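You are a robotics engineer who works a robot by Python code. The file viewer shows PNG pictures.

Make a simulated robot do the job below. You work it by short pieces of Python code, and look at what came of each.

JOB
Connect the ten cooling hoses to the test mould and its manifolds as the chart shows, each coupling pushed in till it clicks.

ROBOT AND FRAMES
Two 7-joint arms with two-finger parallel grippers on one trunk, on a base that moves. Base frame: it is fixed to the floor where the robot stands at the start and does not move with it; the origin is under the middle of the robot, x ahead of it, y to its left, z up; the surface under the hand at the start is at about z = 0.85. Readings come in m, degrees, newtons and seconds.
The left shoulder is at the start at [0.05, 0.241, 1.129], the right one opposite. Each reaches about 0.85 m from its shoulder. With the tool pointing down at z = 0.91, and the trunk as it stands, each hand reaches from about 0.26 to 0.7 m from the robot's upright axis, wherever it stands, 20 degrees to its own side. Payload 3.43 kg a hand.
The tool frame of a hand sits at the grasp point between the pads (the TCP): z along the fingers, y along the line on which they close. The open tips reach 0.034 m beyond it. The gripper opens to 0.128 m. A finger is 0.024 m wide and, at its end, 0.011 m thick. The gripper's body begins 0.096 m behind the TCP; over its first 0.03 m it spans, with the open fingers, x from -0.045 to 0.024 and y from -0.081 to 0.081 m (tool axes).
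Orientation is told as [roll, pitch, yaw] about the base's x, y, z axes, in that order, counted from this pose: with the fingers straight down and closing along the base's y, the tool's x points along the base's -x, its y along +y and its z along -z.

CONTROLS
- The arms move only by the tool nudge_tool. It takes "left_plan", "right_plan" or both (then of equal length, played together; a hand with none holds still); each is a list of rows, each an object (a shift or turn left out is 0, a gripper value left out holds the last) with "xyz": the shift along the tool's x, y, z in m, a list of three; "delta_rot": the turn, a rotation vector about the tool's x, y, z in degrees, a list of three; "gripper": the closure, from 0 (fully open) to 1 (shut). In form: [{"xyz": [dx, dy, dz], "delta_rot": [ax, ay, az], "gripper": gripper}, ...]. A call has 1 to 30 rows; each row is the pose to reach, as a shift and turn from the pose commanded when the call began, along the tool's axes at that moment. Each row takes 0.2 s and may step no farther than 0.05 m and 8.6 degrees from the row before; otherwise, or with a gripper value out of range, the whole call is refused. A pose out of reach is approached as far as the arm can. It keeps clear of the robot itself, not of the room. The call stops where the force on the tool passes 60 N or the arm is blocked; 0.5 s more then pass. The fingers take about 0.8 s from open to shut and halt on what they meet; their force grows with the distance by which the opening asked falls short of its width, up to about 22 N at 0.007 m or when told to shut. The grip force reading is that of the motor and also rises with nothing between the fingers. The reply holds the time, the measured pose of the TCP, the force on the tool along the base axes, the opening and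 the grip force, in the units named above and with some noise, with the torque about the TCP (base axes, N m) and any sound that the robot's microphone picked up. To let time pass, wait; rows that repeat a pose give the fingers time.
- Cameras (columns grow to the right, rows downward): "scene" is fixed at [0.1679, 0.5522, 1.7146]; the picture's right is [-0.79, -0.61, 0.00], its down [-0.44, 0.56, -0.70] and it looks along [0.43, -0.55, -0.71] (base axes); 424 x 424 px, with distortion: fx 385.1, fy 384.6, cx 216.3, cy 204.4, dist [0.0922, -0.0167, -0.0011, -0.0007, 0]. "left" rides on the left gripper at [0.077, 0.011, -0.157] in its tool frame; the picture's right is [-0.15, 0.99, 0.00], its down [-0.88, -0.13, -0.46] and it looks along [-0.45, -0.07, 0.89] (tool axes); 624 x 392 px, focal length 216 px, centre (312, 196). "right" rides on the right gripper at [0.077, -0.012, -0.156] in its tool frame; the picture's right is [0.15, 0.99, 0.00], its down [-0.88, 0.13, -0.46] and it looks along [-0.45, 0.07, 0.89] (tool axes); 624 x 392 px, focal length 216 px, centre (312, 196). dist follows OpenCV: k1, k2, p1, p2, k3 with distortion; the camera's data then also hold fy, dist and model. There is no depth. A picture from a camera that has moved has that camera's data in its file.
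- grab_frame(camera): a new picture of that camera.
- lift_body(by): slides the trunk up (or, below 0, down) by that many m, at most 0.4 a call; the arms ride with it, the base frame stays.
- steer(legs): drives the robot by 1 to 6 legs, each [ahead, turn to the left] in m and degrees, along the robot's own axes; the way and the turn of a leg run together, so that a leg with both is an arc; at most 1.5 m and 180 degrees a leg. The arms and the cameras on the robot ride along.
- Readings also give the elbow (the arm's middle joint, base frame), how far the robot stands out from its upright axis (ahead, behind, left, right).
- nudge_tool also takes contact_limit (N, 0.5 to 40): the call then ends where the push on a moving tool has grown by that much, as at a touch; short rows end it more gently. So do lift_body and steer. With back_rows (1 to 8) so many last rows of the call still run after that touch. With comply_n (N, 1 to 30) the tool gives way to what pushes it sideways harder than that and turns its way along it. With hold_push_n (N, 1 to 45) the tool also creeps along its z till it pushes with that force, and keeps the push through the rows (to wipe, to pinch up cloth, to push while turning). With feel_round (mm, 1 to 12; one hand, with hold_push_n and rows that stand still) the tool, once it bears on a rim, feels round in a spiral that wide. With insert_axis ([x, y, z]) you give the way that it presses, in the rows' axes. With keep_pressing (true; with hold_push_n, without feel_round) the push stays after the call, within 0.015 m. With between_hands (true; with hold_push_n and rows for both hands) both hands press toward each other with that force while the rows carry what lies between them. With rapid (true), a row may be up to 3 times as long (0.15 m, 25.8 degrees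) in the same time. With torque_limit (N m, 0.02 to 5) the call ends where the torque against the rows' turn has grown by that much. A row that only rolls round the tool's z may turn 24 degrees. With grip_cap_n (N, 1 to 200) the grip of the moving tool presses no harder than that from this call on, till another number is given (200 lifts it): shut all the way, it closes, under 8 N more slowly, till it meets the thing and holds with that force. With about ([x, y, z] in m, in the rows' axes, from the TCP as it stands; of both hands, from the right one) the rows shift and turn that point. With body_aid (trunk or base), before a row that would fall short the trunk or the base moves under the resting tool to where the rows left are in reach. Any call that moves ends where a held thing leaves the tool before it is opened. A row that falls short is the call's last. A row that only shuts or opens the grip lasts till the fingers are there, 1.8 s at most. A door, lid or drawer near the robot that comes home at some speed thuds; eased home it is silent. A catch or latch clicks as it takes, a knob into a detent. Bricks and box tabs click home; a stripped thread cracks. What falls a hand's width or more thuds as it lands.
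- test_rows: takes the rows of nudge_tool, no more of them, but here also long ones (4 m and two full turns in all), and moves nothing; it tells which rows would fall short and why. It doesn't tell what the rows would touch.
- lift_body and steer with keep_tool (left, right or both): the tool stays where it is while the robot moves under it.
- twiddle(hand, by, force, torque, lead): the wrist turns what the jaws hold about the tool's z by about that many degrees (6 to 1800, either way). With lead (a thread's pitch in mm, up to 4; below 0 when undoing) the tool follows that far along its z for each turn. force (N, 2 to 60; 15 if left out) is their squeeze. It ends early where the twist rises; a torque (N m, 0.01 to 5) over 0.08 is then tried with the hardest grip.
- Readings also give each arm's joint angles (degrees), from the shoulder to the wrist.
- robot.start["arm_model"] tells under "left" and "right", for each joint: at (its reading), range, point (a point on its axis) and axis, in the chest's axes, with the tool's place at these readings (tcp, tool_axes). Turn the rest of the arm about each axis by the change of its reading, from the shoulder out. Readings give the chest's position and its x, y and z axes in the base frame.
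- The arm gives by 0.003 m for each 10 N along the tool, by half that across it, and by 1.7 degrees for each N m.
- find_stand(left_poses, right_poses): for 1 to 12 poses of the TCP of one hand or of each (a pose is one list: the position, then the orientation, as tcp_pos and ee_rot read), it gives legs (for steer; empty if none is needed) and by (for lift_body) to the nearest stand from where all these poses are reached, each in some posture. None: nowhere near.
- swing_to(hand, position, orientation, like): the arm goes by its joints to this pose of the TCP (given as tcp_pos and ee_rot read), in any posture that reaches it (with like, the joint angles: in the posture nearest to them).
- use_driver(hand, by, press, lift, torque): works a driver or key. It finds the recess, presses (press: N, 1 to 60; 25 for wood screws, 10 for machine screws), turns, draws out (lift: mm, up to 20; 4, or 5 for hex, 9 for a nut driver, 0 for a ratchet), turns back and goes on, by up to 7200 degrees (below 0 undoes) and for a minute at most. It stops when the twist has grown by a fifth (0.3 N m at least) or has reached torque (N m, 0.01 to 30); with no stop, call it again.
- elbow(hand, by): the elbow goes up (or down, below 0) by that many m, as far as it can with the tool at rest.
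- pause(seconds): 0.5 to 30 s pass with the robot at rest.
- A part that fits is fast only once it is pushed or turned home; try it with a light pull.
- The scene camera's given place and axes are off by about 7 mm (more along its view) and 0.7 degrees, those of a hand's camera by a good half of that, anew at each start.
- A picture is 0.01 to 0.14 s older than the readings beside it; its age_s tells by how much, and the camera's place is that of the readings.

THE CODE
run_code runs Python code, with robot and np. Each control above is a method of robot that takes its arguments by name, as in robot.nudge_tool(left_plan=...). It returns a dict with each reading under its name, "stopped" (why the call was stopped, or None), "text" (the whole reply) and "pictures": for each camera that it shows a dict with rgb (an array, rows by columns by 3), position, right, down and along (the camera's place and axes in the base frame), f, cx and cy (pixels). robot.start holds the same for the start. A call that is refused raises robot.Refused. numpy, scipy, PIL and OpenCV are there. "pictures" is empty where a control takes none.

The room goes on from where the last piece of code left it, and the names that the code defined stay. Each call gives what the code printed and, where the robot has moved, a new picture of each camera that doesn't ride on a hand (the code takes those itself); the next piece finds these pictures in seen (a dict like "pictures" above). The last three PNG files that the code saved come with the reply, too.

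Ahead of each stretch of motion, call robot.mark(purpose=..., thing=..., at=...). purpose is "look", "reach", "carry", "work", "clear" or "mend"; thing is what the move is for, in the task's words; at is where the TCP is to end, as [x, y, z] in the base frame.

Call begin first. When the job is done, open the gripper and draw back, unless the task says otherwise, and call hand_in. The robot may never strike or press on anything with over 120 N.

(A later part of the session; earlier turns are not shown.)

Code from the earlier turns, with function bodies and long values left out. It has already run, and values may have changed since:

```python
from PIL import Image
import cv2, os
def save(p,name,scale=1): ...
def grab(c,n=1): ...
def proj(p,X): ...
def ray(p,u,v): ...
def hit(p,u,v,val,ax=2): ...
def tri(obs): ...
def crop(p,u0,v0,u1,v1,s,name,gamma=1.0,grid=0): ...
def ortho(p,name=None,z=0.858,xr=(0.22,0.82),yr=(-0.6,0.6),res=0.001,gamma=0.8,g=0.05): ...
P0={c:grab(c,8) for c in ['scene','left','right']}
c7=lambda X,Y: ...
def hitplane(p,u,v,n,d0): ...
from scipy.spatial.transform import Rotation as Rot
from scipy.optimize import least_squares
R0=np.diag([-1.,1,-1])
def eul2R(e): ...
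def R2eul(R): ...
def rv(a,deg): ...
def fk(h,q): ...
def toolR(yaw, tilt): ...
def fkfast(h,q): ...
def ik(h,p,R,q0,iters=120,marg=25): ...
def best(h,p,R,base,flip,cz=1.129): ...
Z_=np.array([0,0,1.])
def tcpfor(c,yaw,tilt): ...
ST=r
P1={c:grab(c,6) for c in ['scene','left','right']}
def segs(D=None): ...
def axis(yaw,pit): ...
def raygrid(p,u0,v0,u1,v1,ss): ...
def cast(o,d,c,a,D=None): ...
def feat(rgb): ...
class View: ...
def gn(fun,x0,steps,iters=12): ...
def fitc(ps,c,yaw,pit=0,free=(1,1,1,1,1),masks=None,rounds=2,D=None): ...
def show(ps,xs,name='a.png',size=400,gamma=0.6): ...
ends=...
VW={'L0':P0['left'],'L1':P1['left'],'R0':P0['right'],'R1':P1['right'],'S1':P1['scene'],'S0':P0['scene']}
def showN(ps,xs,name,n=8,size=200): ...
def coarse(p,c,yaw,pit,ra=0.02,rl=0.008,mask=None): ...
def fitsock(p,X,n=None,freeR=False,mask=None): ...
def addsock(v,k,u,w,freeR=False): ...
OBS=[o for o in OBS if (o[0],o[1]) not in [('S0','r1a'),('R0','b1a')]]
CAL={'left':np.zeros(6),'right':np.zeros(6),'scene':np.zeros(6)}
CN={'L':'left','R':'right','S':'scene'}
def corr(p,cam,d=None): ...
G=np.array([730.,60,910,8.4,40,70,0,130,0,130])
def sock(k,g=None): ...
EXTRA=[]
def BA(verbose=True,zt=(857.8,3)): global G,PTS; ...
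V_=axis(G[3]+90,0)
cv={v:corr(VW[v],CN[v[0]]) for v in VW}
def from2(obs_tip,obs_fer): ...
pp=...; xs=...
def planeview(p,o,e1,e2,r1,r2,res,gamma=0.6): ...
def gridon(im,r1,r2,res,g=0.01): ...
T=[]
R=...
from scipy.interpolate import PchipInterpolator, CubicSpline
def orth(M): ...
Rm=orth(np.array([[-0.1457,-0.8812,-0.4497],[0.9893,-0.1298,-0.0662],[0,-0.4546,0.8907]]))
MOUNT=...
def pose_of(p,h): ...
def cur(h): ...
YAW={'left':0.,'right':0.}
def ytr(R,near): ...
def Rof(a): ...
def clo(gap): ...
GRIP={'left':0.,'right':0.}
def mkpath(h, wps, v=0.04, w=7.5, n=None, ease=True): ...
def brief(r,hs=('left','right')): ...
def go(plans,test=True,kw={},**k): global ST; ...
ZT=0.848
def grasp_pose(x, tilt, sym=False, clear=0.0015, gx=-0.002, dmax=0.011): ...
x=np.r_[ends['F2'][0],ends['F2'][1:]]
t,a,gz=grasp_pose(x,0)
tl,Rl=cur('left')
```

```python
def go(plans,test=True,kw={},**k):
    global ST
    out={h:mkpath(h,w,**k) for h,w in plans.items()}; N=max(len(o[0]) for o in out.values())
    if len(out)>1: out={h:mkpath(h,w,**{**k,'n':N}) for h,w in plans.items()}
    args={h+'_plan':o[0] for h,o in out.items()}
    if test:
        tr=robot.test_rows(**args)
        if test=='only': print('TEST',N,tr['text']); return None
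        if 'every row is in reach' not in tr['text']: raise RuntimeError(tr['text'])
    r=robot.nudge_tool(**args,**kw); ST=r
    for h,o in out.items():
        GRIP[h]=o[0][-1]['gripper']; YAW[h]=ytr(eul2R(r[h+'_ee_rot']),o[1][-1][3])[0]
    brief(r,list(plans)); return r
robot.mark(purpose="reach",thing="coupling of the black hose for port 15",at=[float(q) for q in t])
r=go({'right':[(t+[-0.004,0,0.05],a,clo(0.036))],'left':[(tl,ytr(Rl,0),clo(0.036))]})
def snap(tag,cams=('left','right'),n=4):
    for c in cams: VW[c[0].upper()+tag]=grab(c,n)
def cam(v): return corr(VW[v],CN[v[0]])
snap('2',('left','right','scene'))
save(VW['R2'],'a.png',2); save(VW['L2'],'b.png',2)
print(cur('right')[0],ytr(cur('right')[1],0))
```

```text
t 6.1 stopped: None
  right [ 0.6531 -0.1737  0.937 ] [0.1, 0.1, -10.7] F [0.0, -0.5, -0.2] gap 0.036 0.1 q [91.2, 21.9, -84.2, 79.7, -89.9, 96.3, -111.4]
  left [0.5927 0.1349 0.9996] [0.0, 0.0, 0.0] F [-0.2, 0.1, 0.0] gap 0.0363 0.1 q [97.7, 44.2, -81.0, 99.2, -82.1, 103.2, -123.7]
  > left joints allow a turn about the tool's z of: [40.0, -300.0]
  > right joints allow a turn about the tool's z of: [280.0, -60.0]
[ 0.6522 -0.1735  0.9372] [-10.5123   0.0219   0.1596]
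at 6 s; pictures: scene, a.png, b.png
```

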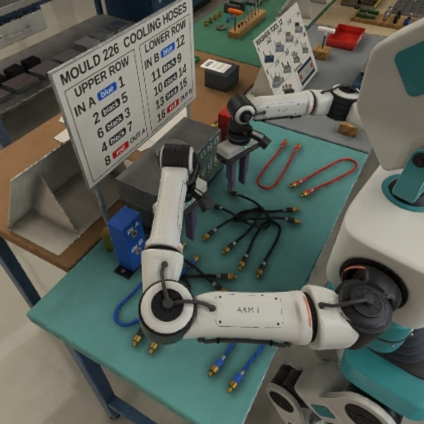

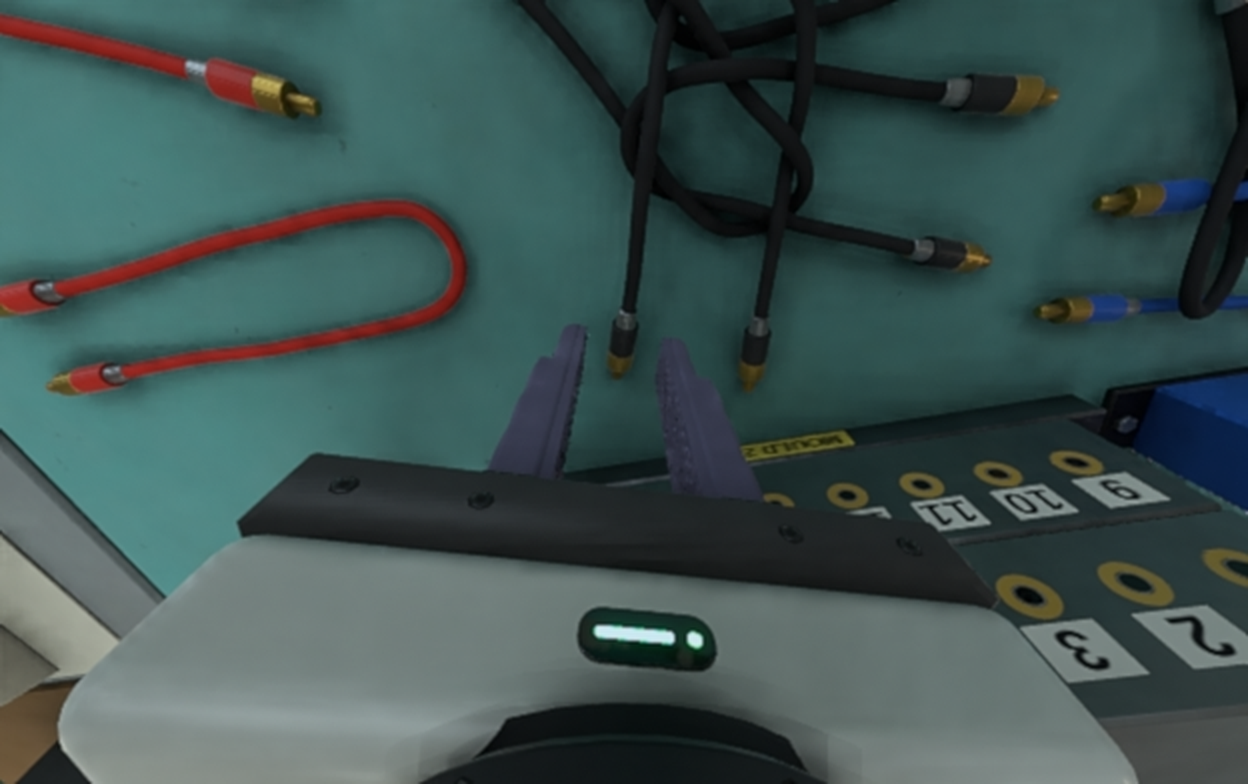

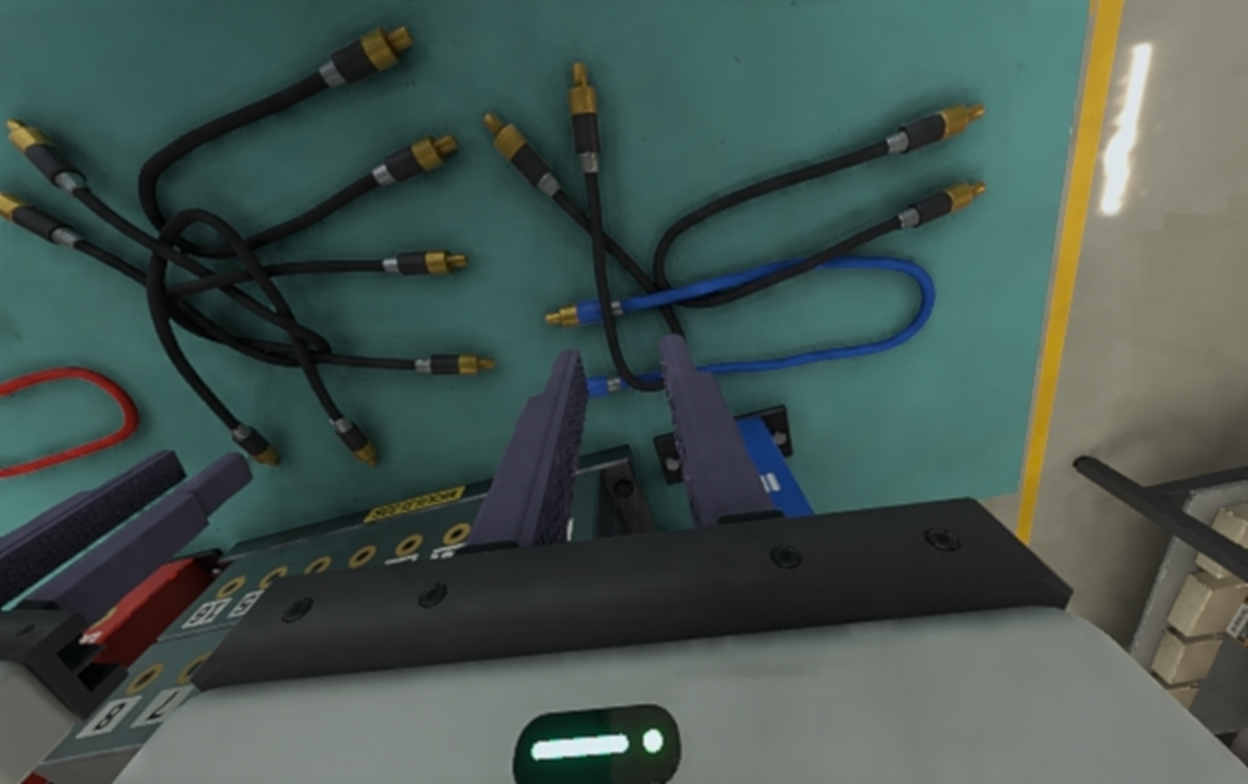

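```python
def addsocks(v,ks,sg=0.3,mask=None):
    p=cam(v)
    for k in ks:
        X0=sock(k); Xc,uv,e,rr=fitsock(p,X0,mask=mask); d=Xc-X0; print(v,k,'dv %.1f dz %.1f'%(d@V_*1e3,d[2]*1e3),round(e,4)); 
        OBS[:]=[o for o in OBS if (o[0],o[1])!=(v,'s%s'%k)]; OBS.append((v,'s%s'%k,uv,sg))
def addc(v,ks):
    p=cam(v)
    for k in ks:
        x,e=fitc([p],PTS[k],ends[k][1],0,free=(1,1,0,1,0)); print(v,k,(x[:3]-PTS[k])*1e3,round(e,4)); OBS.append((v,k,proj(p,x[:3])[0],0.5))
addsocks('R2',[9,10,11,12,2,3]); addsocks('L2',[11,12,13,16,8]); addc('R2',['D1','D2','b2b','r2b','r1a']); addc('L2',['D2'])
addsocks('S2',['INA','INB','OUTA','OUTB'])
BA(); U_=axis(G[3],0); V_=axis(G[3]+90,0)
for k in ('F2','F1'):
    x,e=fitc([cam('L2'),cam('R1'),cam('R2')],*ends[k]); print(k,x,e); ends[k]=(x[:3],x[3],x[4])
xs=[np.r_[ends[k][0],ends[k][1:]] for k in ('F2','F1')]
show([cam('L2'),cam('R2'),cam('L2'),cam('R2')],[xs[0],xs[0],xs[1],xs[1]])
```

```text
R2 9 dv 0.8 dz -0.4 0.0056
R2 10 dv 0.7 dz -0.5 0.0061
R2 11 dv 0.6 dz -0.7 0.0051
R2 12 dv 0.5 dz -0.7 0.0043
R2 2 dv 1.0 dz -0.3 0.0063
R2 3 dv 0.7 dz -0.4 0.0079
L2 11 dv -0.4 dz -0.2 0.0074
L2 12 dv -0.3 dz -0.2 0.0063
L2 13 dv -0.3 dz -0.1 0.0061
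L2 16 dv -0.7 dz -0.1 0.0045
L2 8 dv 0.0 dz 0.4 0.0037
R2 D1 [-0.0987 -0.2693  0.    ] 0.007
R2 D2 [-2.0701  2.0419  0.    ] 0.0094
R2 b2b [-0.2956  0.0861  0.    ] 0.0082
R2 r2b [ 0.9249 -0.6287  0.    ] 0.0132
R2 r1a [ 1.7356 -1.6451  0.    ] 0.0113
L2 D2 [-0.0358 -0.3859  0.    ] 0.0043
S2 INA dv 0.2 dz 0.0 0.004
S2 INB dv 0.0 dz 0.2 0.0042
S2 OUTA dv 4.9 dz -4.1 0.0025
S2 OUTB dv 7.3 dz -0.5 0.0064
S2 sOUTA [ 0.53 -1.53]
S2 sOUTB [ 0.79 -0.95]
cost 44.1 204
{'left': array([-0.46, -1.91,  3.15,  0.28,  0.31,  0.08]), 'right': array([ 0.23,  3.2 , -5.2 ,  0.  ,  0.26,  0.13]), 'scene': array([-0.66,  0.67, -6.52, -0.32, -0.11, -0.11])}
G [723.    67.37 912.24   8.49  40.01  69.96   0.42 129.69  -0.26 129.62] zc 855.46
sd [1.45 1.64 1.96 0.13 0.11 0.09 1.4  1.62 1.94 0.09 0.07 0.09 2.54 2.5  2.51 0.12 0.12 0.1  1.69 1.38 1.96 0.11 0.05 0.16 0.41 0.38 0.51 0.65 1.93]
F2 [  0.6588  -0.1729   0.8638 -10.1571 -22.692 ] 0.006669946398855709
F1 [  0.6685  -0.0953   0.8603   1.2065 -13.7861] 0.0052750942357483255
at 6 s; pictures: a.png
```

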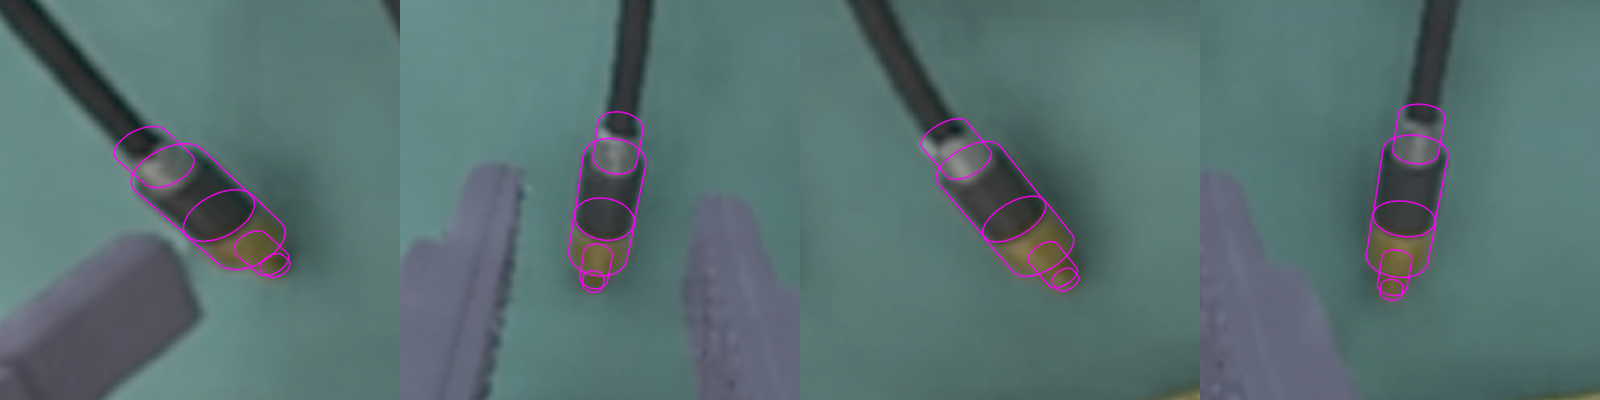

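```python
OBS[:]=[o for o in OBS if not (o[0]=='S2' and 'OUT' in o[1])]
def descend_close(h,t,a,lim=None):
    global ST
    rows,Q=mkpath(h,[(t,a,None)],v=0.025)
    last=dict(rows[-1]); last['gripper']=1.0
    r=robot.nudge_tool(**{h+'_plan':rows+[last]},**({'contact_limit':lim} if lim else {})); ST=r; GRIP[h]=1.0
    YAW[h]=ytr(eul2R(r[h+'_ee_rot']),a[0])[0]; brief(r,[h]); return r
x=xs[0]; t,a,gz=grasp_pose(x,0); print(t,a,gz)
r=descend_close('right',t,a)
snap('3')
tc,Rc=cur('right'); print(tc,ytr(Rc,0))
x2,e=fitc([cam('L3'),cam('R3')],x[:3],x[3],x[4]); print(x2,e,'in tool',Rc.T@(x2[:3]-tc),Rc.T@axis(*x2[3:]))
show([cam('L3'),cam('R3')],[x2,x2],size=600)
```

```text
[ 0.6569 -0.1726  0.8868] (np.float64(-10.15712342059657), 0) 0.023000000000000003
t 7.8 stopped: None
  right [ 0.6574 -0.1704  0.8866] [-0.5, -0.1, -10.1] F [0.8, 0.0, -0.1] gap 0.0149 21.8 q [87.0, 20.9, -86.8, 78.2, -93.4, 92.0, -112.7]
  > right joints allow a turn about the tool's z of: [280.0, -60.0]
[ 0.6574 -0.1711  0.8871] [-10.0212   0.0221  -0.4951]
[  0.6594  -0.1714   0.8634  -9.4336 -21.7834] 0.016509020142180437 in tool [-0.0021  0.0003  0.0237] [-0.9284  0.0127  0.3714]
at 8 s; pictures: scene, a.png
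```

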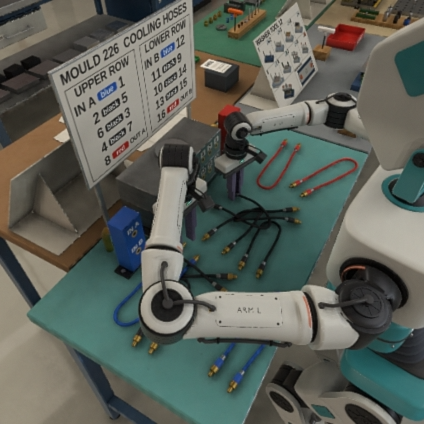

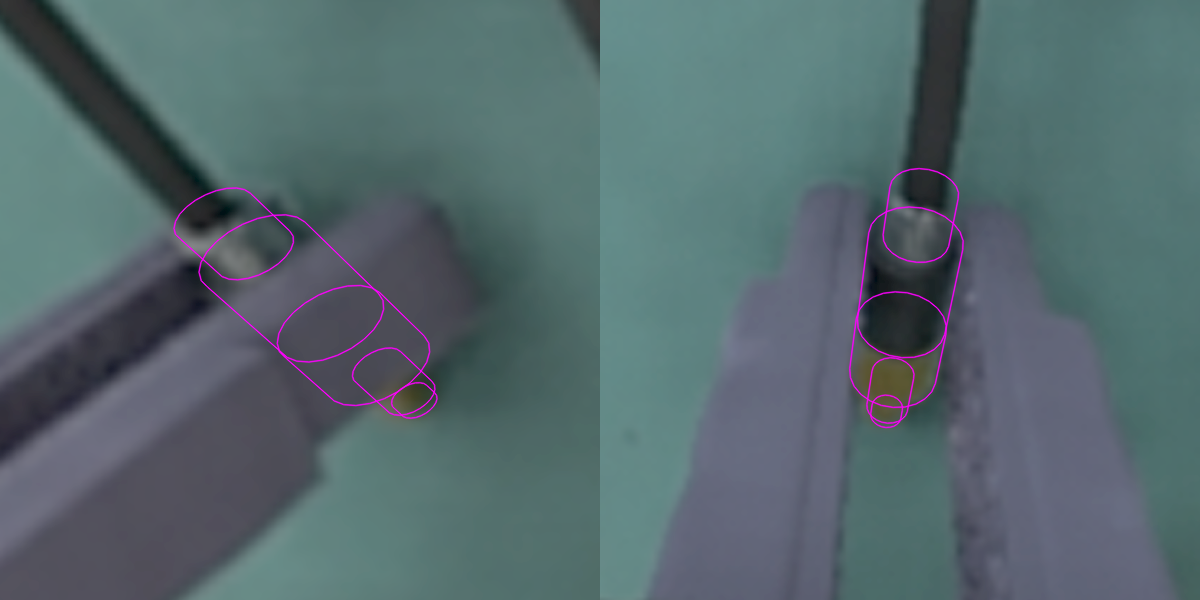

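```python
HELD={}
def tcp_for(h,c,yaw,pit=0):
    # TCP pose that puts the held coupling's middle at c with this heading and pitch
    g,pa,sym=HELD[h]   # g: middle in tool; pa: lean of the hand when the coupling is level
    a=(yaw+180,-(pa+pit)) if sym else (yaw,pa+pit)
    if sym: a=(a[0]+HELD.get(h+'wrap',0),a[1])
    return np.array(c)-Rof([*a,0])@g,a
def held_world(h,pose=None):
    t,R=pose or cur(h); g,pa,sym=HELD[h]; s=1 if sym else -1
    a=R@np.array([s*np.cos(np.radians(pa)),0,np.sin(np.radians(pa))]); c=t+R@g
    return np.r_[c,np.degrees(np.arctan2(a[1],a[0])),np.degrees(np.arcsin(a[2]))]
HELD['right']=(np.array([-0.0021,0,0.0235]),22.2,False)
print(held_world('right'))
def pre(k,d=0.008): return sock(k)-(0.035+d)*U_
t1,a1=tcp_for('right',[0.675,-0.178,0.895],0,-10); t2,a2=tcp_for('right',pre(15),G[3])
robot.mark(purpose="carry",thing="black hose coupling to port 15",at=[float(q) for q in t2])
r=go({'right':[(t1,a1,None),(t2,a2,None)]},v=0.03,w=6)
snap('4',('left','right','scene'))
x=held_world('right'); print(x,pre(15))
show([cam('L4'),cam('R4'),cam('S4')],[x,x,x],size=520); save(VW['R4'],'b.png',2)
```

```text
[  0.6594  -0.1717   0.8636 -10.2232 -22.177 ]
t 9.4 stopped: None
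  right [ 0.7058 -0.1794  0.9328] [0.4, -22.3, 8.0] F [-0.5, 0.8, 0.1] gap 0.0149 21.9 q [90.6, 28.9, -87.1, 91.9, -107.6, 80.1, -123.8]
  > right joints allow a turn about the tool's z of: [330.0, -50.0]
[ 0.7169 -0.1765  0.9116  8.5867  0.0897] [ 0.7159 -0.1764  0.9122]
at 10 s; pictures: scene, a.png, b.png
```

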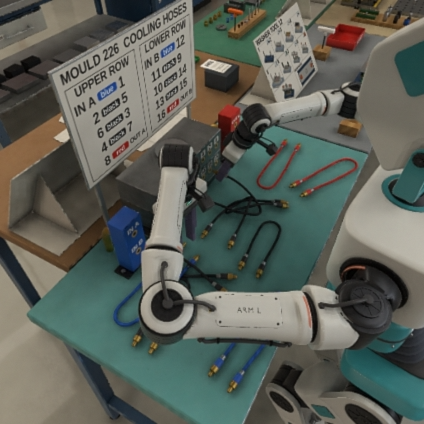

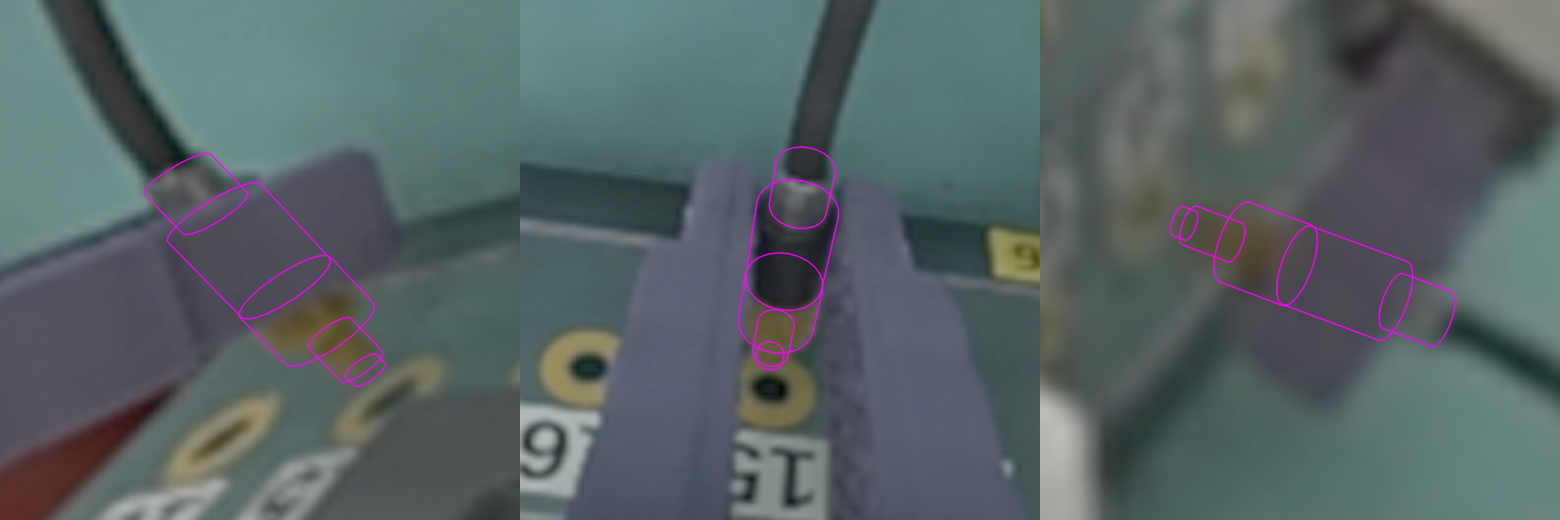

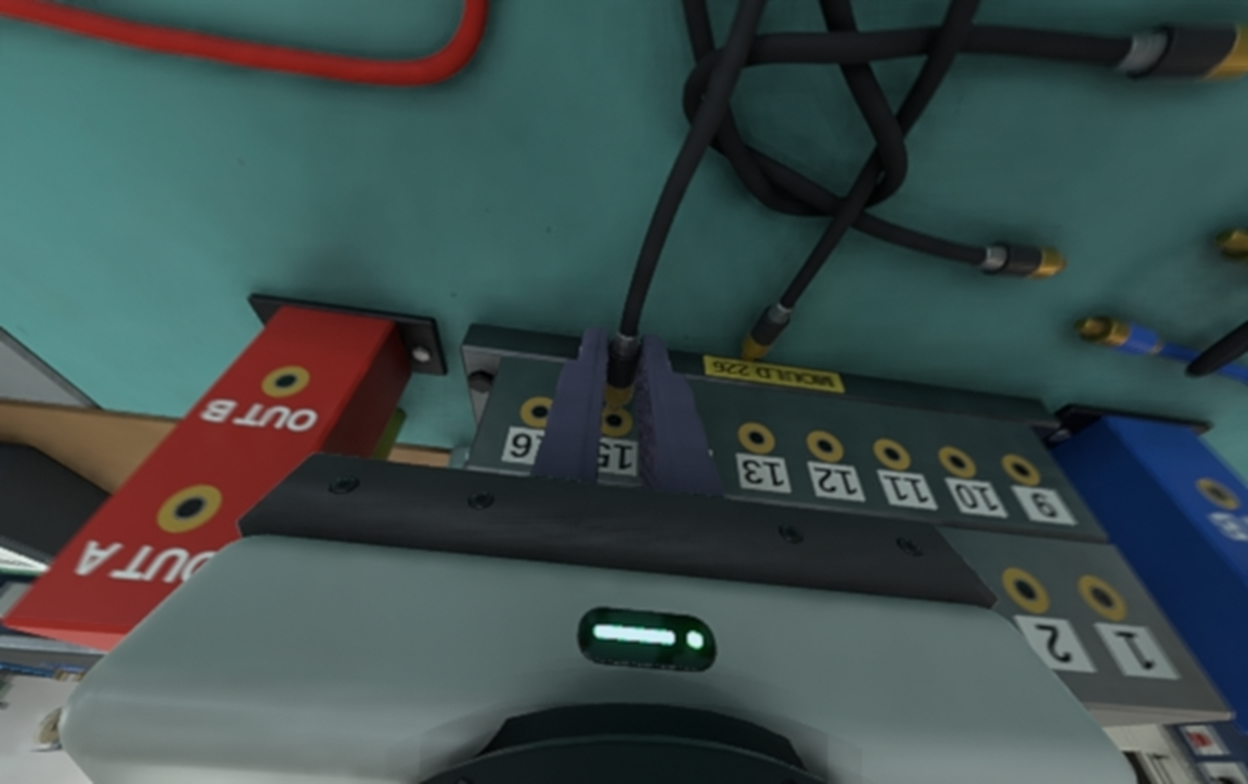

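```python
addsocks('R4',[9,10,11,12,13,1,2,'OUTA','OUTB','INB']); addsocks('S4',[1,2,3]) if False else None
BA(); U_=axis(G[3],0); V_=axis(G[3]+90,0)
tc,Rc=cur('right'); x=held_world('right')
for ps in ([cam('R4')],[cam('R4'),cam('L4')]):
    x2,e=fitc(ps,x[:3],x[3],x[4],free=(1,1,1,1,1) if len(ps)>1 else (1,1,0,1,0),rounds=1); print(x2,e,'in tool',Rc.T@(x2[:3]-tc),Rc.T@axis(*x2[3:]))
    tip=x2[:3]+0.035*axis(*x2[3:]); d=tip-sock(15); print('tip-sock',d@U_*1e3,d@V_*1e3,d[2]*1e3)
tip=x[:3]+0.035*axis(*x[3:]); d=tip-sock(15); print('model tip-sock',d@U_*1e3,d@V_*1e3,d[2]*1e3)
p=cam('R4'); print(proj(p,[tip,sock(15)]))
crop(VW['R4'],285,160,335,230,14,'a.png',0.55,5)
crop(VW['L4'],90,230,170,310,12,'b.png',0.55,5); print(proj(cam('L4'),[tip,sock(15),sock(16)]))
```

```text
R4 9 dv -1.6 dz 2.4 0.0044
R4 10 dv -1.2 dz 2.3 0.0042
R4 11 dv -0.8 dz 2.3 0.0043
R4 12 dv -0.4 dz 2.2 0.0044
R4 13 dv 0.1 dz 2.1 0.0043
R4 1 dv -1.5 dz 1.8 0.0037
R4 2 dv -1.1 dz 1.7 0.0052
R4 OUTA dv 2.7 dz 1.5 0.0126
R4 OUTB dv 3.0 dz 2.0 0.0093
R4 INB dv -1.9 dz 2.6 0.0096
cost 34.6 220
{'left': array([ 0.86, -2.85, -0.52,  0.29,  0.34, -0.02]), 'right': array([ 2.03,  2.55, -8.98, -0.07,  0.25,  0.04]), 'scene': array([  1.24,  -1.54, -10.38,  -0.43,  -0.19,  -0.21])}
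G [720.78  69.38 915.14   8.58  39.99  70.02   0.24 129.74  -0.2  129.61] zc 858.19
sd [1.27 0.99 0.79 0.13 0.1  0.07 1.19 0.69 0.86 0.08 0.06 0.06 2.3  2.33 1.59 0.11 0.12 0.09 0.27 1.17 0.98 0.09 0.04 0.14 0.34 0.34 0.45 0.5  1.06]
[ 0.7159 -0.1748  0.9116  9.1583  0.0874] 0.013148438442957896 in tool [-0.0014  0.0019  0.0232] [-0.9258  0.0101  0.3779]
tip-sock -6.2622015463896545 -0.44168838459728665 -3.528005788319466
[ 0.7139 -0.1751  0.9137  9.934   2.5258] 0.014746987389523531 in tool [-0.0003  0.0019  0.0205] [-0.9408  0.0239  0.3382]
tip-sock -8.36645583958571 0.018000482293925358 0.10587384691185253
model tip-sock -5.517001582950953 -2.6716522666740583 -3.528005788319466
[[304.7402 203.9563]
 [306.3944 209.923 ]]
[[134.0957 284.4692]
 [136.1474 288.2981]
 [114.8907 293.359 ]]
at 10 s; pictures: a.png, b.png
```

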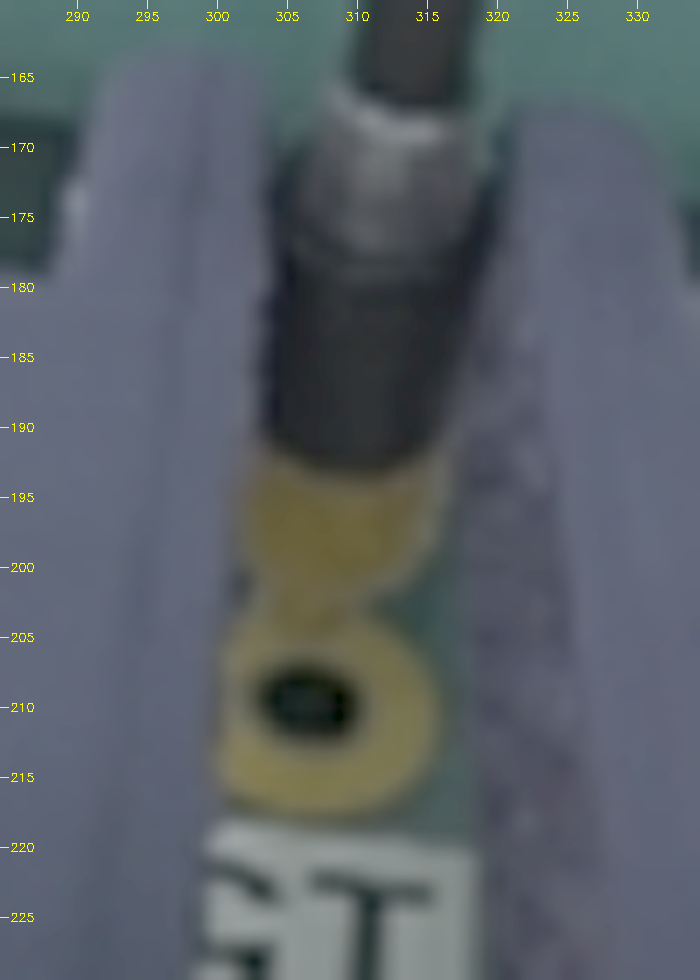

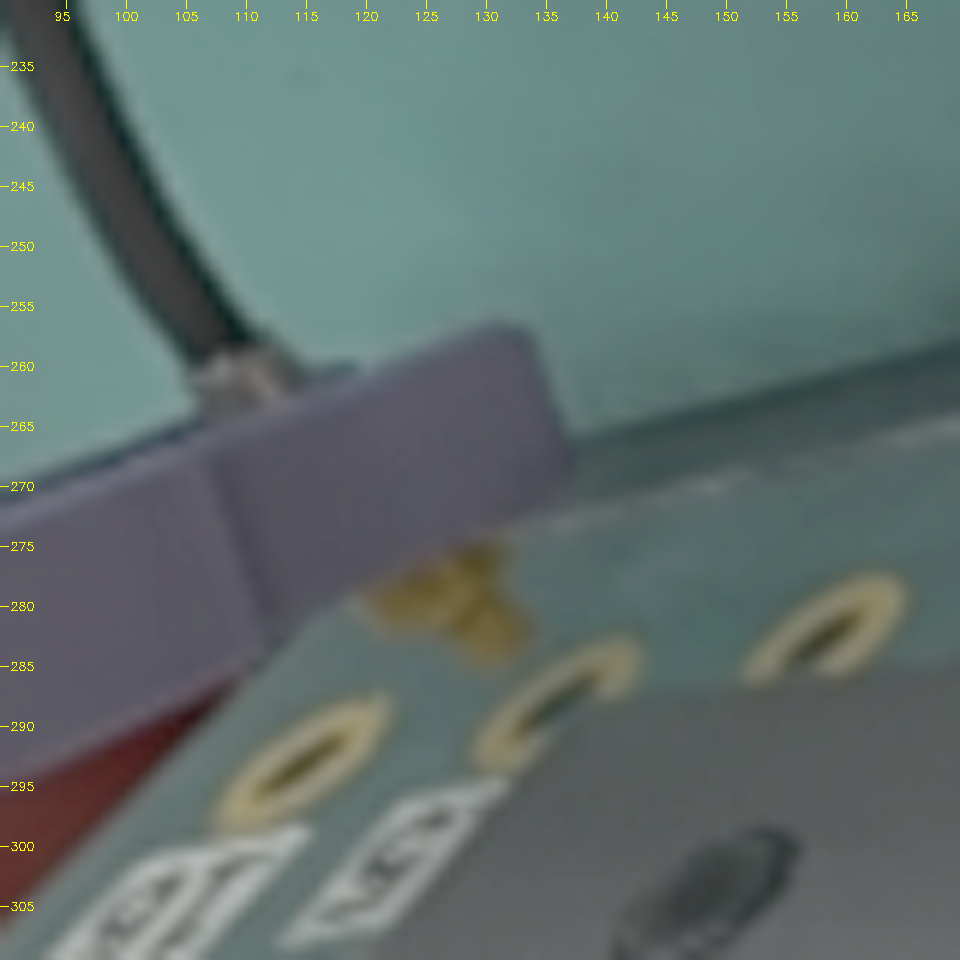

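```python
def add_inhand(v,uv,z=0.022,sg=0.3):
    h=CN[v[0]]; t,R=pose_of(VW[v],h)
    def e(cal,g):
        p=corr(VW[v],h,cal[h]); o=R.T@(p['position']-t); d=R.T@ray(p,*uv); return np.array([(o+d*(z-o[2])/d[2])[1]*1e3/sg])
    EXTRA.append(e)
x1,e=fitc([cam('R4')],x2[:3],x2[3],x2[4],free=(1,1,0,0,0),rounds=1)
add_inhand('R4',proj(cam('R4'),x1[:3])[0],0.0205)
BA(zt=(857.8,1.5)); U_=axis(G[3],0); V_=axis(G[3]+90,0)
x2,e=fitc([cam('R4'),cam('L4')],x2[:3],x2[3],x2[4],rounds=1); print(x2,'in tool',Rc.T@(x2[:3]-tc),Rc.T@axis(*x2[3:]))
tip,e=tri([(cam('R4'),306.2,203.6),(cam('L4'),131.3,283.2)]); d=tip-sock(15); print('tip by hand',d@U_*1e3,d@V_*1e3,d[2]*1e3,e)
tip=x2[:3]+0.035*axis(*x2[3:]); d=tip-sock(15); print('tip-sock',d@U_*1e3,d@V_*1e3,d[2]*1e3)
```

```text
L2 D2 [ 0.69 -1.04]
cost 36.6 221
{'left': array([-0.86, -2.05, -1.32,  0.29,  0.33, -0.03]), 'right': array([  0.11,   3.22, -10.06,  -0.04,   0.26,   0.03]), 'scene': array([ 1.97, -2.83, -9.86, -0.4 , -0.18, -0.21])}
G [720.8   67.59 916.33   8.59  39.99  70.02   0.3  129.72  -0.17 129.67] zc 859.39
sd [0.74 0.83 0.59 0.13 0.1  0.07 0.4  0.52 0.52 0.08 0.06 0.06 2.27 2.24 1.55 0.11 0.12 0.09 0.28 0.47 0.59 0.09 0.04 0.14 0.34 0.34 0.45 0.5  0.66]
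[ 0.7165 -0.1761  0.9123 10.8301 10.2959] in tool [-0.0021  0.0005  0.0227] [-0.9774  0.04    0.2078]
tip by hand -10.84460747111662 -1.4226839474851156 -0.581496188066577 [array([ 0.2, -0.4]), array([-0.1,  0.3])]
tip-sock -6.2649768248435915 0.9519556491859712 2.2270467776596137
at 10 s; pictures: none, as the robot has not moved
```

```python
FING=dict(x0=-0.0125,x1=0.0115,th=0.0085,th2=0.0135,zs=-0.005)
def fingerdepth(o,d,occ):
    best=np.full(d.shape[:-1],np.inf)
    for t,R,gap in occ:
        ol=R.T@(o-t); dl=d@R; dl=np.where(np.abs(dl)<1e-9,1e-9,dl); g=gap/2; F=FING; B=[]
        for s in (-1,1):
            B.append(([F['x0'],min(s*g,s*(g+F['th'])),-0.1],[F['x1'],max(s*g,s*(g+F['th'])),0.034]))
            B.append(([F['x0'],min(s*g,s*(g+F['th2'])),-0.1],[F['x1'],max(s*g,s*(g+F['th2'])),F['zs']]))
        B.append(([-0.045,-0.07,-0.14],[0.024,0.07,-0.095]))
        for lo,hi in B:
            a=(np.array(lo)-ol)/dl; b=(np.array(hi)-ol)/dl; t0=np.minimum(a,b).max(-1); t1=np.maximum(a,b).min(-1)
            m=(t0<t1)&(t0>0)&(t0<best); best[m]=t0[m]
    return best
def _setcam(s,p):
    s.o=np.array(p['position']); s.d=p['along']+s.x[...,None]*p['right']+s.y[...,None]*p['down']
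    s.fd=fingerdepth(s.o,s.d,p['occ']) if p.get('occ') else None
def _alpha(s,c,a,D=None):
    cls,dep=cast(s.o,s.d,c,a,D); H,W=s.F.shape[:2]
    if s.fd is not None: cls[s.fd<dep]=5
    al=np.stack([(cls==k).reshape(H,s.ss,W,s.ss).mean((1,3)) for k in range(6)],-1)
    return cv2.GaussianBlur(al,(0,0),0.7)
def _res(s,c,a,D=None):
    A=s.alpha(c,a,D)[s.m]; F=s.F[s.m]; w=np.ones(len(A))
    for _ in range(2):
        col=np.linalg.solve((A*w[:,None]).T@A+1e-6*np.eye(6),(A*w[:,None]).T@F); r=F-A@col
        w=1/(1+(r*r).sum(1)/0.25**2)
    return (r*np.sqrt(w)[:,None]).ravel()
View.setcam=_setcam; View.alpha=_alpha; View.res=_res
def coarse(p,c,yaw,pit,ra=0.02,rl=0.008,mask=None):
    a=axis(yaw,pit); l=axis(yaw+90,0); z=(c-p['position'])@p['along']
    v=View(p,c,a,ss=1,pad=int(max(ra,rl)*p['f']/z*0.8)+3,mask=mask); F=v.F[v.m]; bs=None
    for da in np.arange(-ra,ra+1e-6,0.003):
        for dl in np.arange(-rl,rl+1e-6,0.004):
            cc=c+da*a+dl*l; A=v.alpha(cc,a)[v.m]
            col=np.linalg.solve(A.T@A+1e-3*np.eye(6),A.T@F); r=F-A@col; e=(r*r).sum()
            if col[0,0]-col[0,1]<0.6 or col[2,2]<col[1,2]: e*=1.5
            if bs is None or e<bs[0]: bs=(e,cc)
    return bs[1]
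GAP={'left':0.036,'right':0.0155}
def snap(tag,cams=('left','right'),n=4):
    occ=[(*cur(h),max(ST[h+'_finger_gap'],0.0155)) for h in ('left','right')]
    for c in cams: p=grab(c,n); p['occ']=occ; VW[c[0].upper()+tag]=p
for v in ('L4','R4','S4'): VW[v]['occ']=[(*pose_of(VW['L4'],'left'),0.036),(*pose_of(VW['R4'],'right'),0.0155)]
# calibration with a focal term
for c in CAL: CAL[c]=np.r_[CAL[c][:6],0]
def corr(p,cam,d=None):
    d=CAL[cam] if d is None else d
    Rc=np.stack([p['right'],p['down'],p['along']],1); q=dict(p)
    q['position']=np.array(p['position'])+Rc@d[:3]*1e-3; Rn=orth(Rc)@Rot.from_rotvec(np.radians(d[3:6])).as_matrix()
    q['right'],q['down'],q['along']=Rn.T; q['f']=p['f']*(1+d[6]/100)
    if 'fy' in p: q['fy']=p['fy']*(1+d[6]/100)
    return q
ZC=857.8
def BA(verbose=True,zt=(857.8,1.5),sf=0.3):
    global G,PTS,U_,V_,ZC
    ks=sorted({o[1] for o in OBS if o[1][0]!='s'}); vs={o[0] for o in OBS}
    x0=np.r_[CAL['left'],CAL['right'],CAL['scene'],G,ZC,np.concatenate([PTS[k][:2]*1e3 for k in ks])]
    def f(x,show=False):
        cal={'left':x[:7],'right':x[7:14],'scene':x[14:21]}; g=x[21:31]; cv={v:corr(VW[v],CN[v[0]],cal[CN[v[0]]]) for v in vs}; r=[]
        for v,k,uv,sg in OBS:
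            X=sock(k[1:],g) if k[0]=='s' else np.r_[x[32+2*ks.index(k):34+2*ks.index(k)],x[31]]*1e-3
            e=proj(cv[v],X)[0]-uv; r+=list(e/sg)
            if show and np.abs(e).max()>2.5*sg: print(v,k,e.round(2))
        hp=np.array([2.5,2.5,6,.25,.25,.25,sf])
        pr=np.r_[x[:7]/hp,x[7:14]/hp,x[14:21]/[4,4,10,.4,.4,.4,sf],(x[31]-zt[0])/zt[1],(g[4]-40)/0.05,(g[5]-70)/0.3,g[6]/1,g[8]/1,(g[7]-g[9])/1]
        ex=[e(cal,g) for e in EXTRA]
        return np.r_[r,pr,np.concatenate(ex) if ex else []]
    s=least_squares(f,x0,loss='soft_l1',f_scale=2); x=s.x; f(x,verbose)
    CAL['left'],CAL['right'],CAL['scene']=x[:7],x[7:14],x[14:21]; G=x[21:31]; ZC=x[31]
    sd=np.sqrt(np.diag(np.linalg.inv(s.jac.T@s.jac)))
    PTS={k:np.r_[x[32+2*i:34+2*i],ZC]*1e-3 for i,k in enumerate(ks)}; U_=axis(G[3],0); V_=axis(G[3]+90,0)
    print('cost',round(s.cost,1),len(s.fun),{k:v.round(2) for k,v in CAL.items()}); print('G',G.round(2),'zc',ZC.round(2),'sd',sd[21:25].round(2))
BA()
def showocc(p,x,size=600,gamma=0.55):
    c=x[:3]; a=axis(*x[3:]); v=View(p,c,a,ss=8,pad=14); cls,dep=cast(v.o,v.d,c,a)
    if v.fd is not None: cls[v.fd<dep]=5
    im=cv2.resize(p['rgb'][v.v0:v.v1,v.u0:v.u1],None,fx=8,fy=8,interpolation=cv2.INTER_CUBIC); im=(255*(im/255.)**gamma).astype(np.uint8)
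    e=np.zeros(cls.shape,bool); e[1:]|=cls[1:]!=cls[:-1]; e[:,1:]|=cls[:,1:]!=cls[:,:-1]; im[e]=(255,0,255)
    s=size/max(im.shape[:2]); im=cv2.resize(im,None,fx=s,fy=s,interpolation=cv2.INTER_AREA); o=np.zeros((size,size,3),np.uint8); o[:im.shape[0],:im.shape[1]]=im[:size,:size]; return o
def shows(ps,xs,name='a.png',size=600): Image.fromarray(np.hstack([showocc(p,x,size) for p,x in zip(ps,xs)])).save(name)
c0=tc+Rc@[-0.001,0,0.0195]
x2,e=fitc([cam('R4'),cam('L4')],c0,8.6,0,rounds=2); print(x2,e,'in tool',Rc.T@(x2[:3]-tc),Rc.T@axis(*x2[3:]))
tip=x2[:3]+0.035*axis(*x2[3:]); d=tip-sock(15); print('tip-sock',d@U_*1e3,d@V_*1e3,d[2]*1e3)
shows([cam('R4'),cam('L4')],[x2,x2],size=700)
```

```text
cost 30.8 224 {'left': array([-0.79, -2.06, -1.88,  0.29,  0.32, -0.  ,  0.08]), 'right': array([ 0.26,  3.25, -9.66, -0.03,  0.21,  0.04, -0.38]), 'scene': array([  1.39,  -2.93, -12.04,  -0.4 ,  -0.14,  -0.21,   0.16])}
G [720.75  67.55 916.5    8.56  40.    69.99   0.3  129.84  -0.11 129.79] zc 859.58 sd [0.27 0.46 0.59 0.1 ]
[ 0.7142 -0.1775  0.915   8.5598  1.128 ] 0.00791079439927384 in tool [-0.0008 -0.0005  0.0193] [-0.9326 -0.0002  0.361 ]
tip-sock -7.924071661691555 -1.3196528921957993 -0.8129619074849215
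at 10 s; pictures: a.png
```

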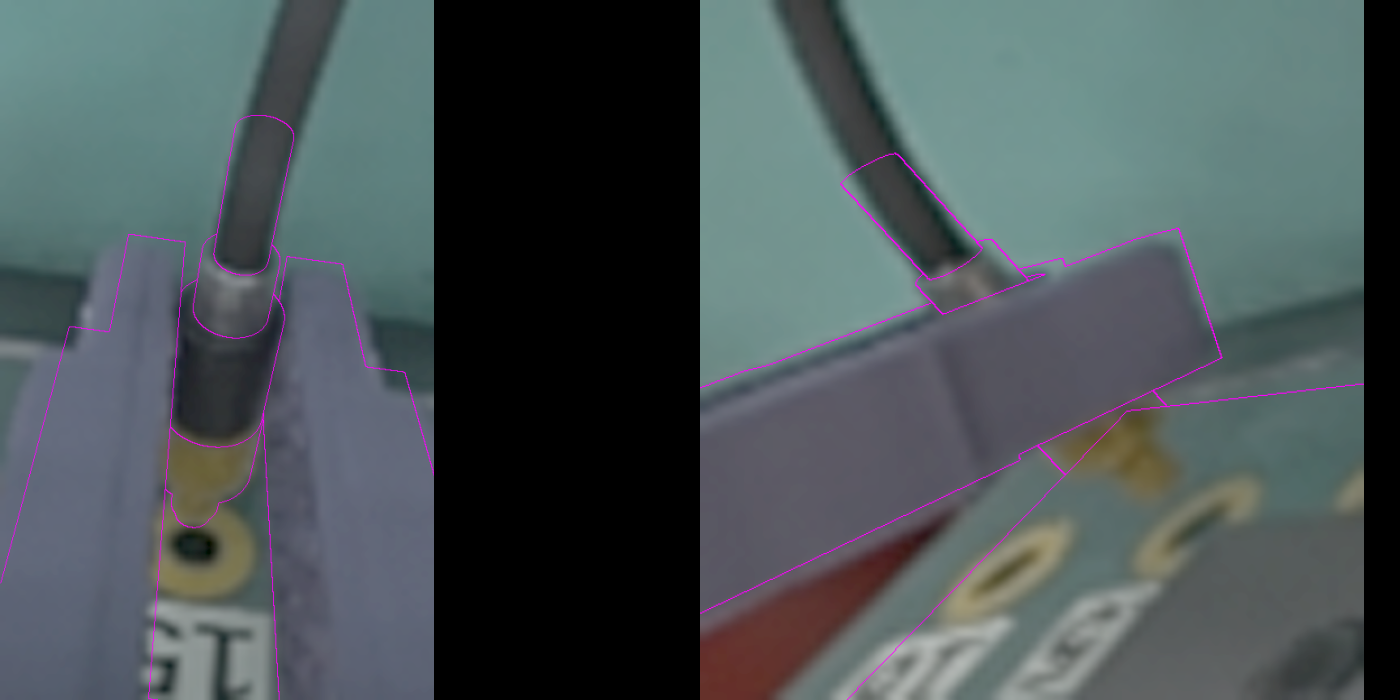

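```python
FING.update(x0=-0.012,x1=0.0105,zs=0.001,th=0.008,th2=0.014)
import inspect
def fingerdepth(o,d,occ):
    best=np.full(d.shape[:-1],np.inf)
    for t,R,gap in occ:
        ol=R.T@(o-t); dl=d@R; dl=np.where(np.abs(dl)<1e-9,1e-9,dl); g=gap/2; F=FING; B=[]
        for s in (-1,1):
            B.append(([F['x0'],min(s*g,s*(g+F['th'])),-0.1],[F['x1'],max(s*g,s*(g+F['th'])),0.0335]))
            B.append(([F['x0'],min(s*g,s*(g+F['th2'])),-0.1],[F['x1'],max(s*g,s*(g+F['th2'])),F['zs']]))
        B.append(([-0.03,-0.06,-0.14],[0.016,0.06,-0.097]))
        for lo,hi in B:
            a=(np.array(lo)-ol)/dl; b=(np.array(hi)-ol)/dl; t0=np.minimum(a,b).max(-1); t1=np.maximum(a,b).min(-1)
            m=(t0<t1)&(t0>0)&(t0<best); best[m]=t0[m]
    return best
def shift_rows(h,ds,grip=None):
    t,R=cur(h); return [dict(xyz=[float(q) for q in R.T@np.array(d)],**({} if grip is None else {'gripper':grip})) for d in ds]
def nud(h,rows,**kw):
    global ST
    r=robot.nudge_tool(**{h+'_plan':rows},**kw); ST=r; brief(r,[h]); return r
HELD['right']=(np.array([-0.0008,0,0.0193]),21.6,False)
def tiperr(h,k):
    x=held_world(h); d=x[:3]+0.035*axis(*x[3:])-sock(k); return np.array([d@U_,d@V_,d[2]])*1e3
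cor=0.0012*V_+0.0007*Z_
robot.mark(purpose="work",thing="push the coupling into port 15 till it clicks",at=[float(q) for q in tc+cor+0.02*U_])
r=nud('right',shift_rows('right',[cor+s*U_ for s in (0.004,0.007,0.010,0.013,0.016,0.019,0.022,0.025)]),contact_limit=10)
print(tiperr('right',15)); print(r['text'])
snap('5'); x=held_world('right'); shows([cam('R5'),cam('L5')],[x,x],size=600)
```

```text
t 12.3 stopped: stopped in row 8 (right hand): the force on the tool changed by as much as was asked; the commanded pose now lies on the row's line, as far along as the tool got
  right [ 0.7214 -0.176   0.9333] [0.4, -22.0, 8.4] F [-1.9, -1.3, 2.0] gap 0.0149 22.3 q [90.6, 26.6, -87.0, 86.7, -106.8, 79.6, -127.0]
  > right joints allow a turn about the tool's z of: [330.0, -40.0]
  > stopped in row 8 (right hand): the force on the tool changed by as much as was asked; the commanded pose now lies on the row's line, as far along as the tool got
[ 8.2424  0.2843 -1.6007]
time: 12.3
left_tcp_pos: [0.5951, 0.1339, 1.0003]
left_ee_rot: [-0.1, 0.0, 0.3]
left_ft_force: [0.3, 0.4, -0.1]
left_torque: [0.0, 0.01, -0.03]
left_finger_gap: 0.0363
left_finger_force: 0.1
left_joint angles: [97.7, 44.2, -81.0, 99.2, -82.1, 103.2, -123.7]
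left_elbow: [0.4157, 0.3646, 1.1643]
right_tcp_pos: [0.7214, -0.176, 0.9333]
right_ee_rot: [0.4, -22.0, 8.4]
right_ft_force: [-1.9, -1.3, 2.0]
right_torque: [-0.02, -0.04, -0.07]
right_finger_gap: 0.0149
right_finger_force: 22.3
right_joint angles: [90.6, 26.6, -87.0, 86.7, -106.8, 79.6, -127.0]
right_elbow: [0.4691, -0.4408, 1.1364]
right joints allow a turn about the tool's z of: [330.0, -40.0]
trunk travel left (down, up): [-0.302, 0.099]
robot x, y, heading: [0.1337, -0.0799, 0.2]
stands out: [0.615, 0.28, 0.509, 0.424]
chest position: [0.132, -0.0777, 1.13]
chest axes: [[1.0, 0.0026, 0.0004], [-0.0026, 1.0, 0.0001], [-0.0004, -0.0001, 1.0]]
stopped in row 8 (right hand): the force on the tool changed by as much as was asked; the commanded pose now lies on the row's line, as far along as the tool got
at 12 s; pictures: scene, a.png
```

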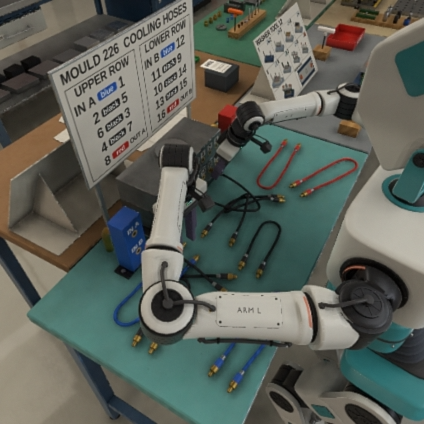

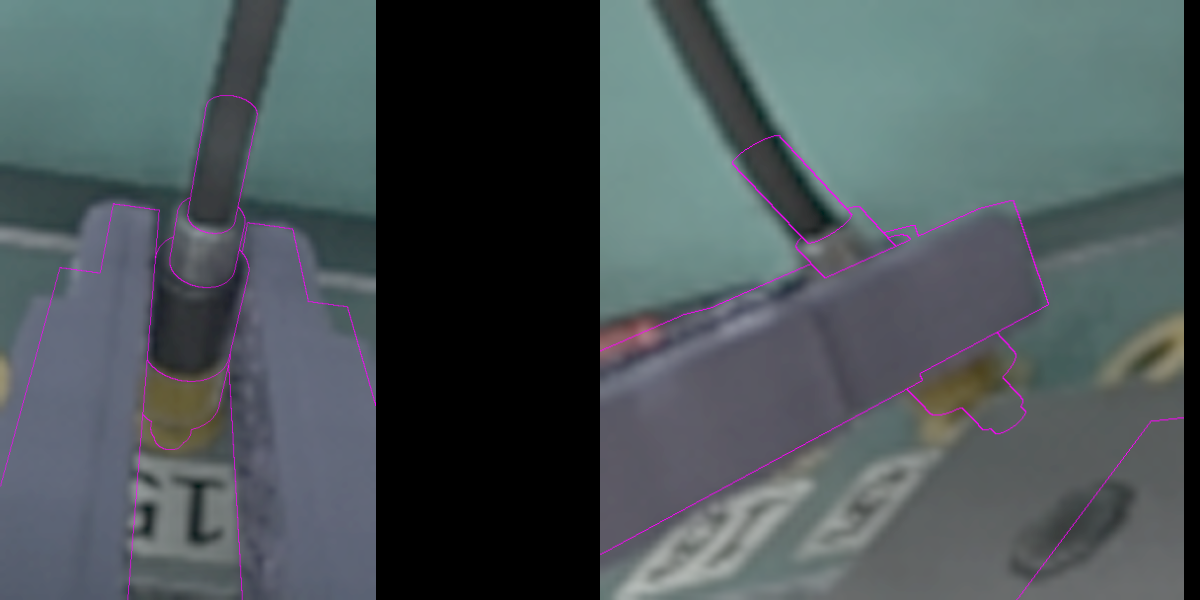

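```python
cor=0.0005*Z_-0.0002*V_
r=nud('right',shift_rows('right',[cor+s*U_ for s in (0.003,0.006,0.009,0.012)]),contact_limit=28)
print(tiperr('right',15))
snap('6'); x=held_world('right'); shows([cam('R6'),cam('L6')],[x,x],size=600)
```

```text
t 13.5 stopped: None
  right [ 0.7274 -0.1738  0.9351] [0.1, -21.5, 8.5] F [-16.5, -3.7, 4.2] gap 0.0149 21.8 q [90.7, 25.3, -87.0, 84.1, -106.2, 79.8, -128.5]
  > right joints allow a turn about the tool's z of: [330.0, -40.0]
  > heard: snap
[13.469   0.1907 -0.2872]
at 14 s; pictures: scene, a.png
```

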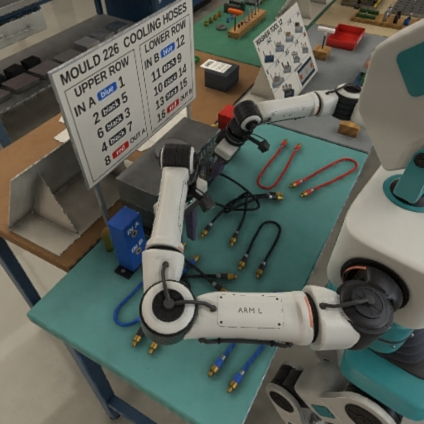

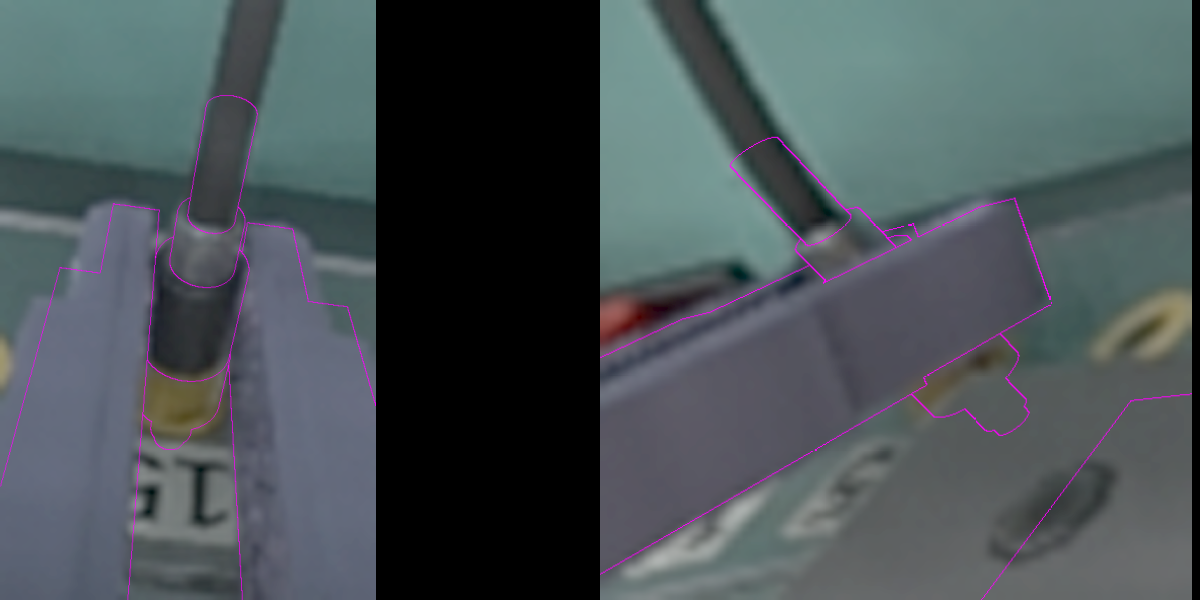

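```python
robot.mark(purpose="work",thing="light pull on the coupling in port 15",at=[float(q) for q in cur('right')[0]])
r=nud('right',shift_rows('right',[-s*U_ for s in (0.005,0.0105,0.0105,0.0105)]))
print(tiperr('right',15))
snap('7',('left','right','scene'))
save(VW['L7'],'b.png',2); save(VW['R7'],'c.png',2)
c=coarse(cam('R7'),np.array([0.708,-0.112,0.862]),-15,-15,0.02,0.016)
x,e=fitc([cam('L7'),cam('R7')],c,-15,-15); print(x,e); shows([cam('R7'),cam('L7')],[x,x],size=500)
```

```text
t 14.7 stopped: None
  right [ 0.7264 -0.1743  0.9334] [0.4, -22.4, 8.5] F [5.0, 0.9, -0.8] gap 0.0149 21.7 q [90.6, 26.4, -87.0, 86.2, -107.2, 79.1, -127.2]
  > left_mean force: [-0.05, -0.05, -0.31]
  > right_mean force: [4.79, 1.07, -0.96]
  > right joints allow a turn about the tool's z of: [330.0, -40.0]
[12.5064  0.4542 -0.1427]
[  0.7316  -0.095    0.8608 -11.2033 -15.5505] 0.012638835876589124
at 15 s; pictures: scene, b.png, c.png, a.png
```

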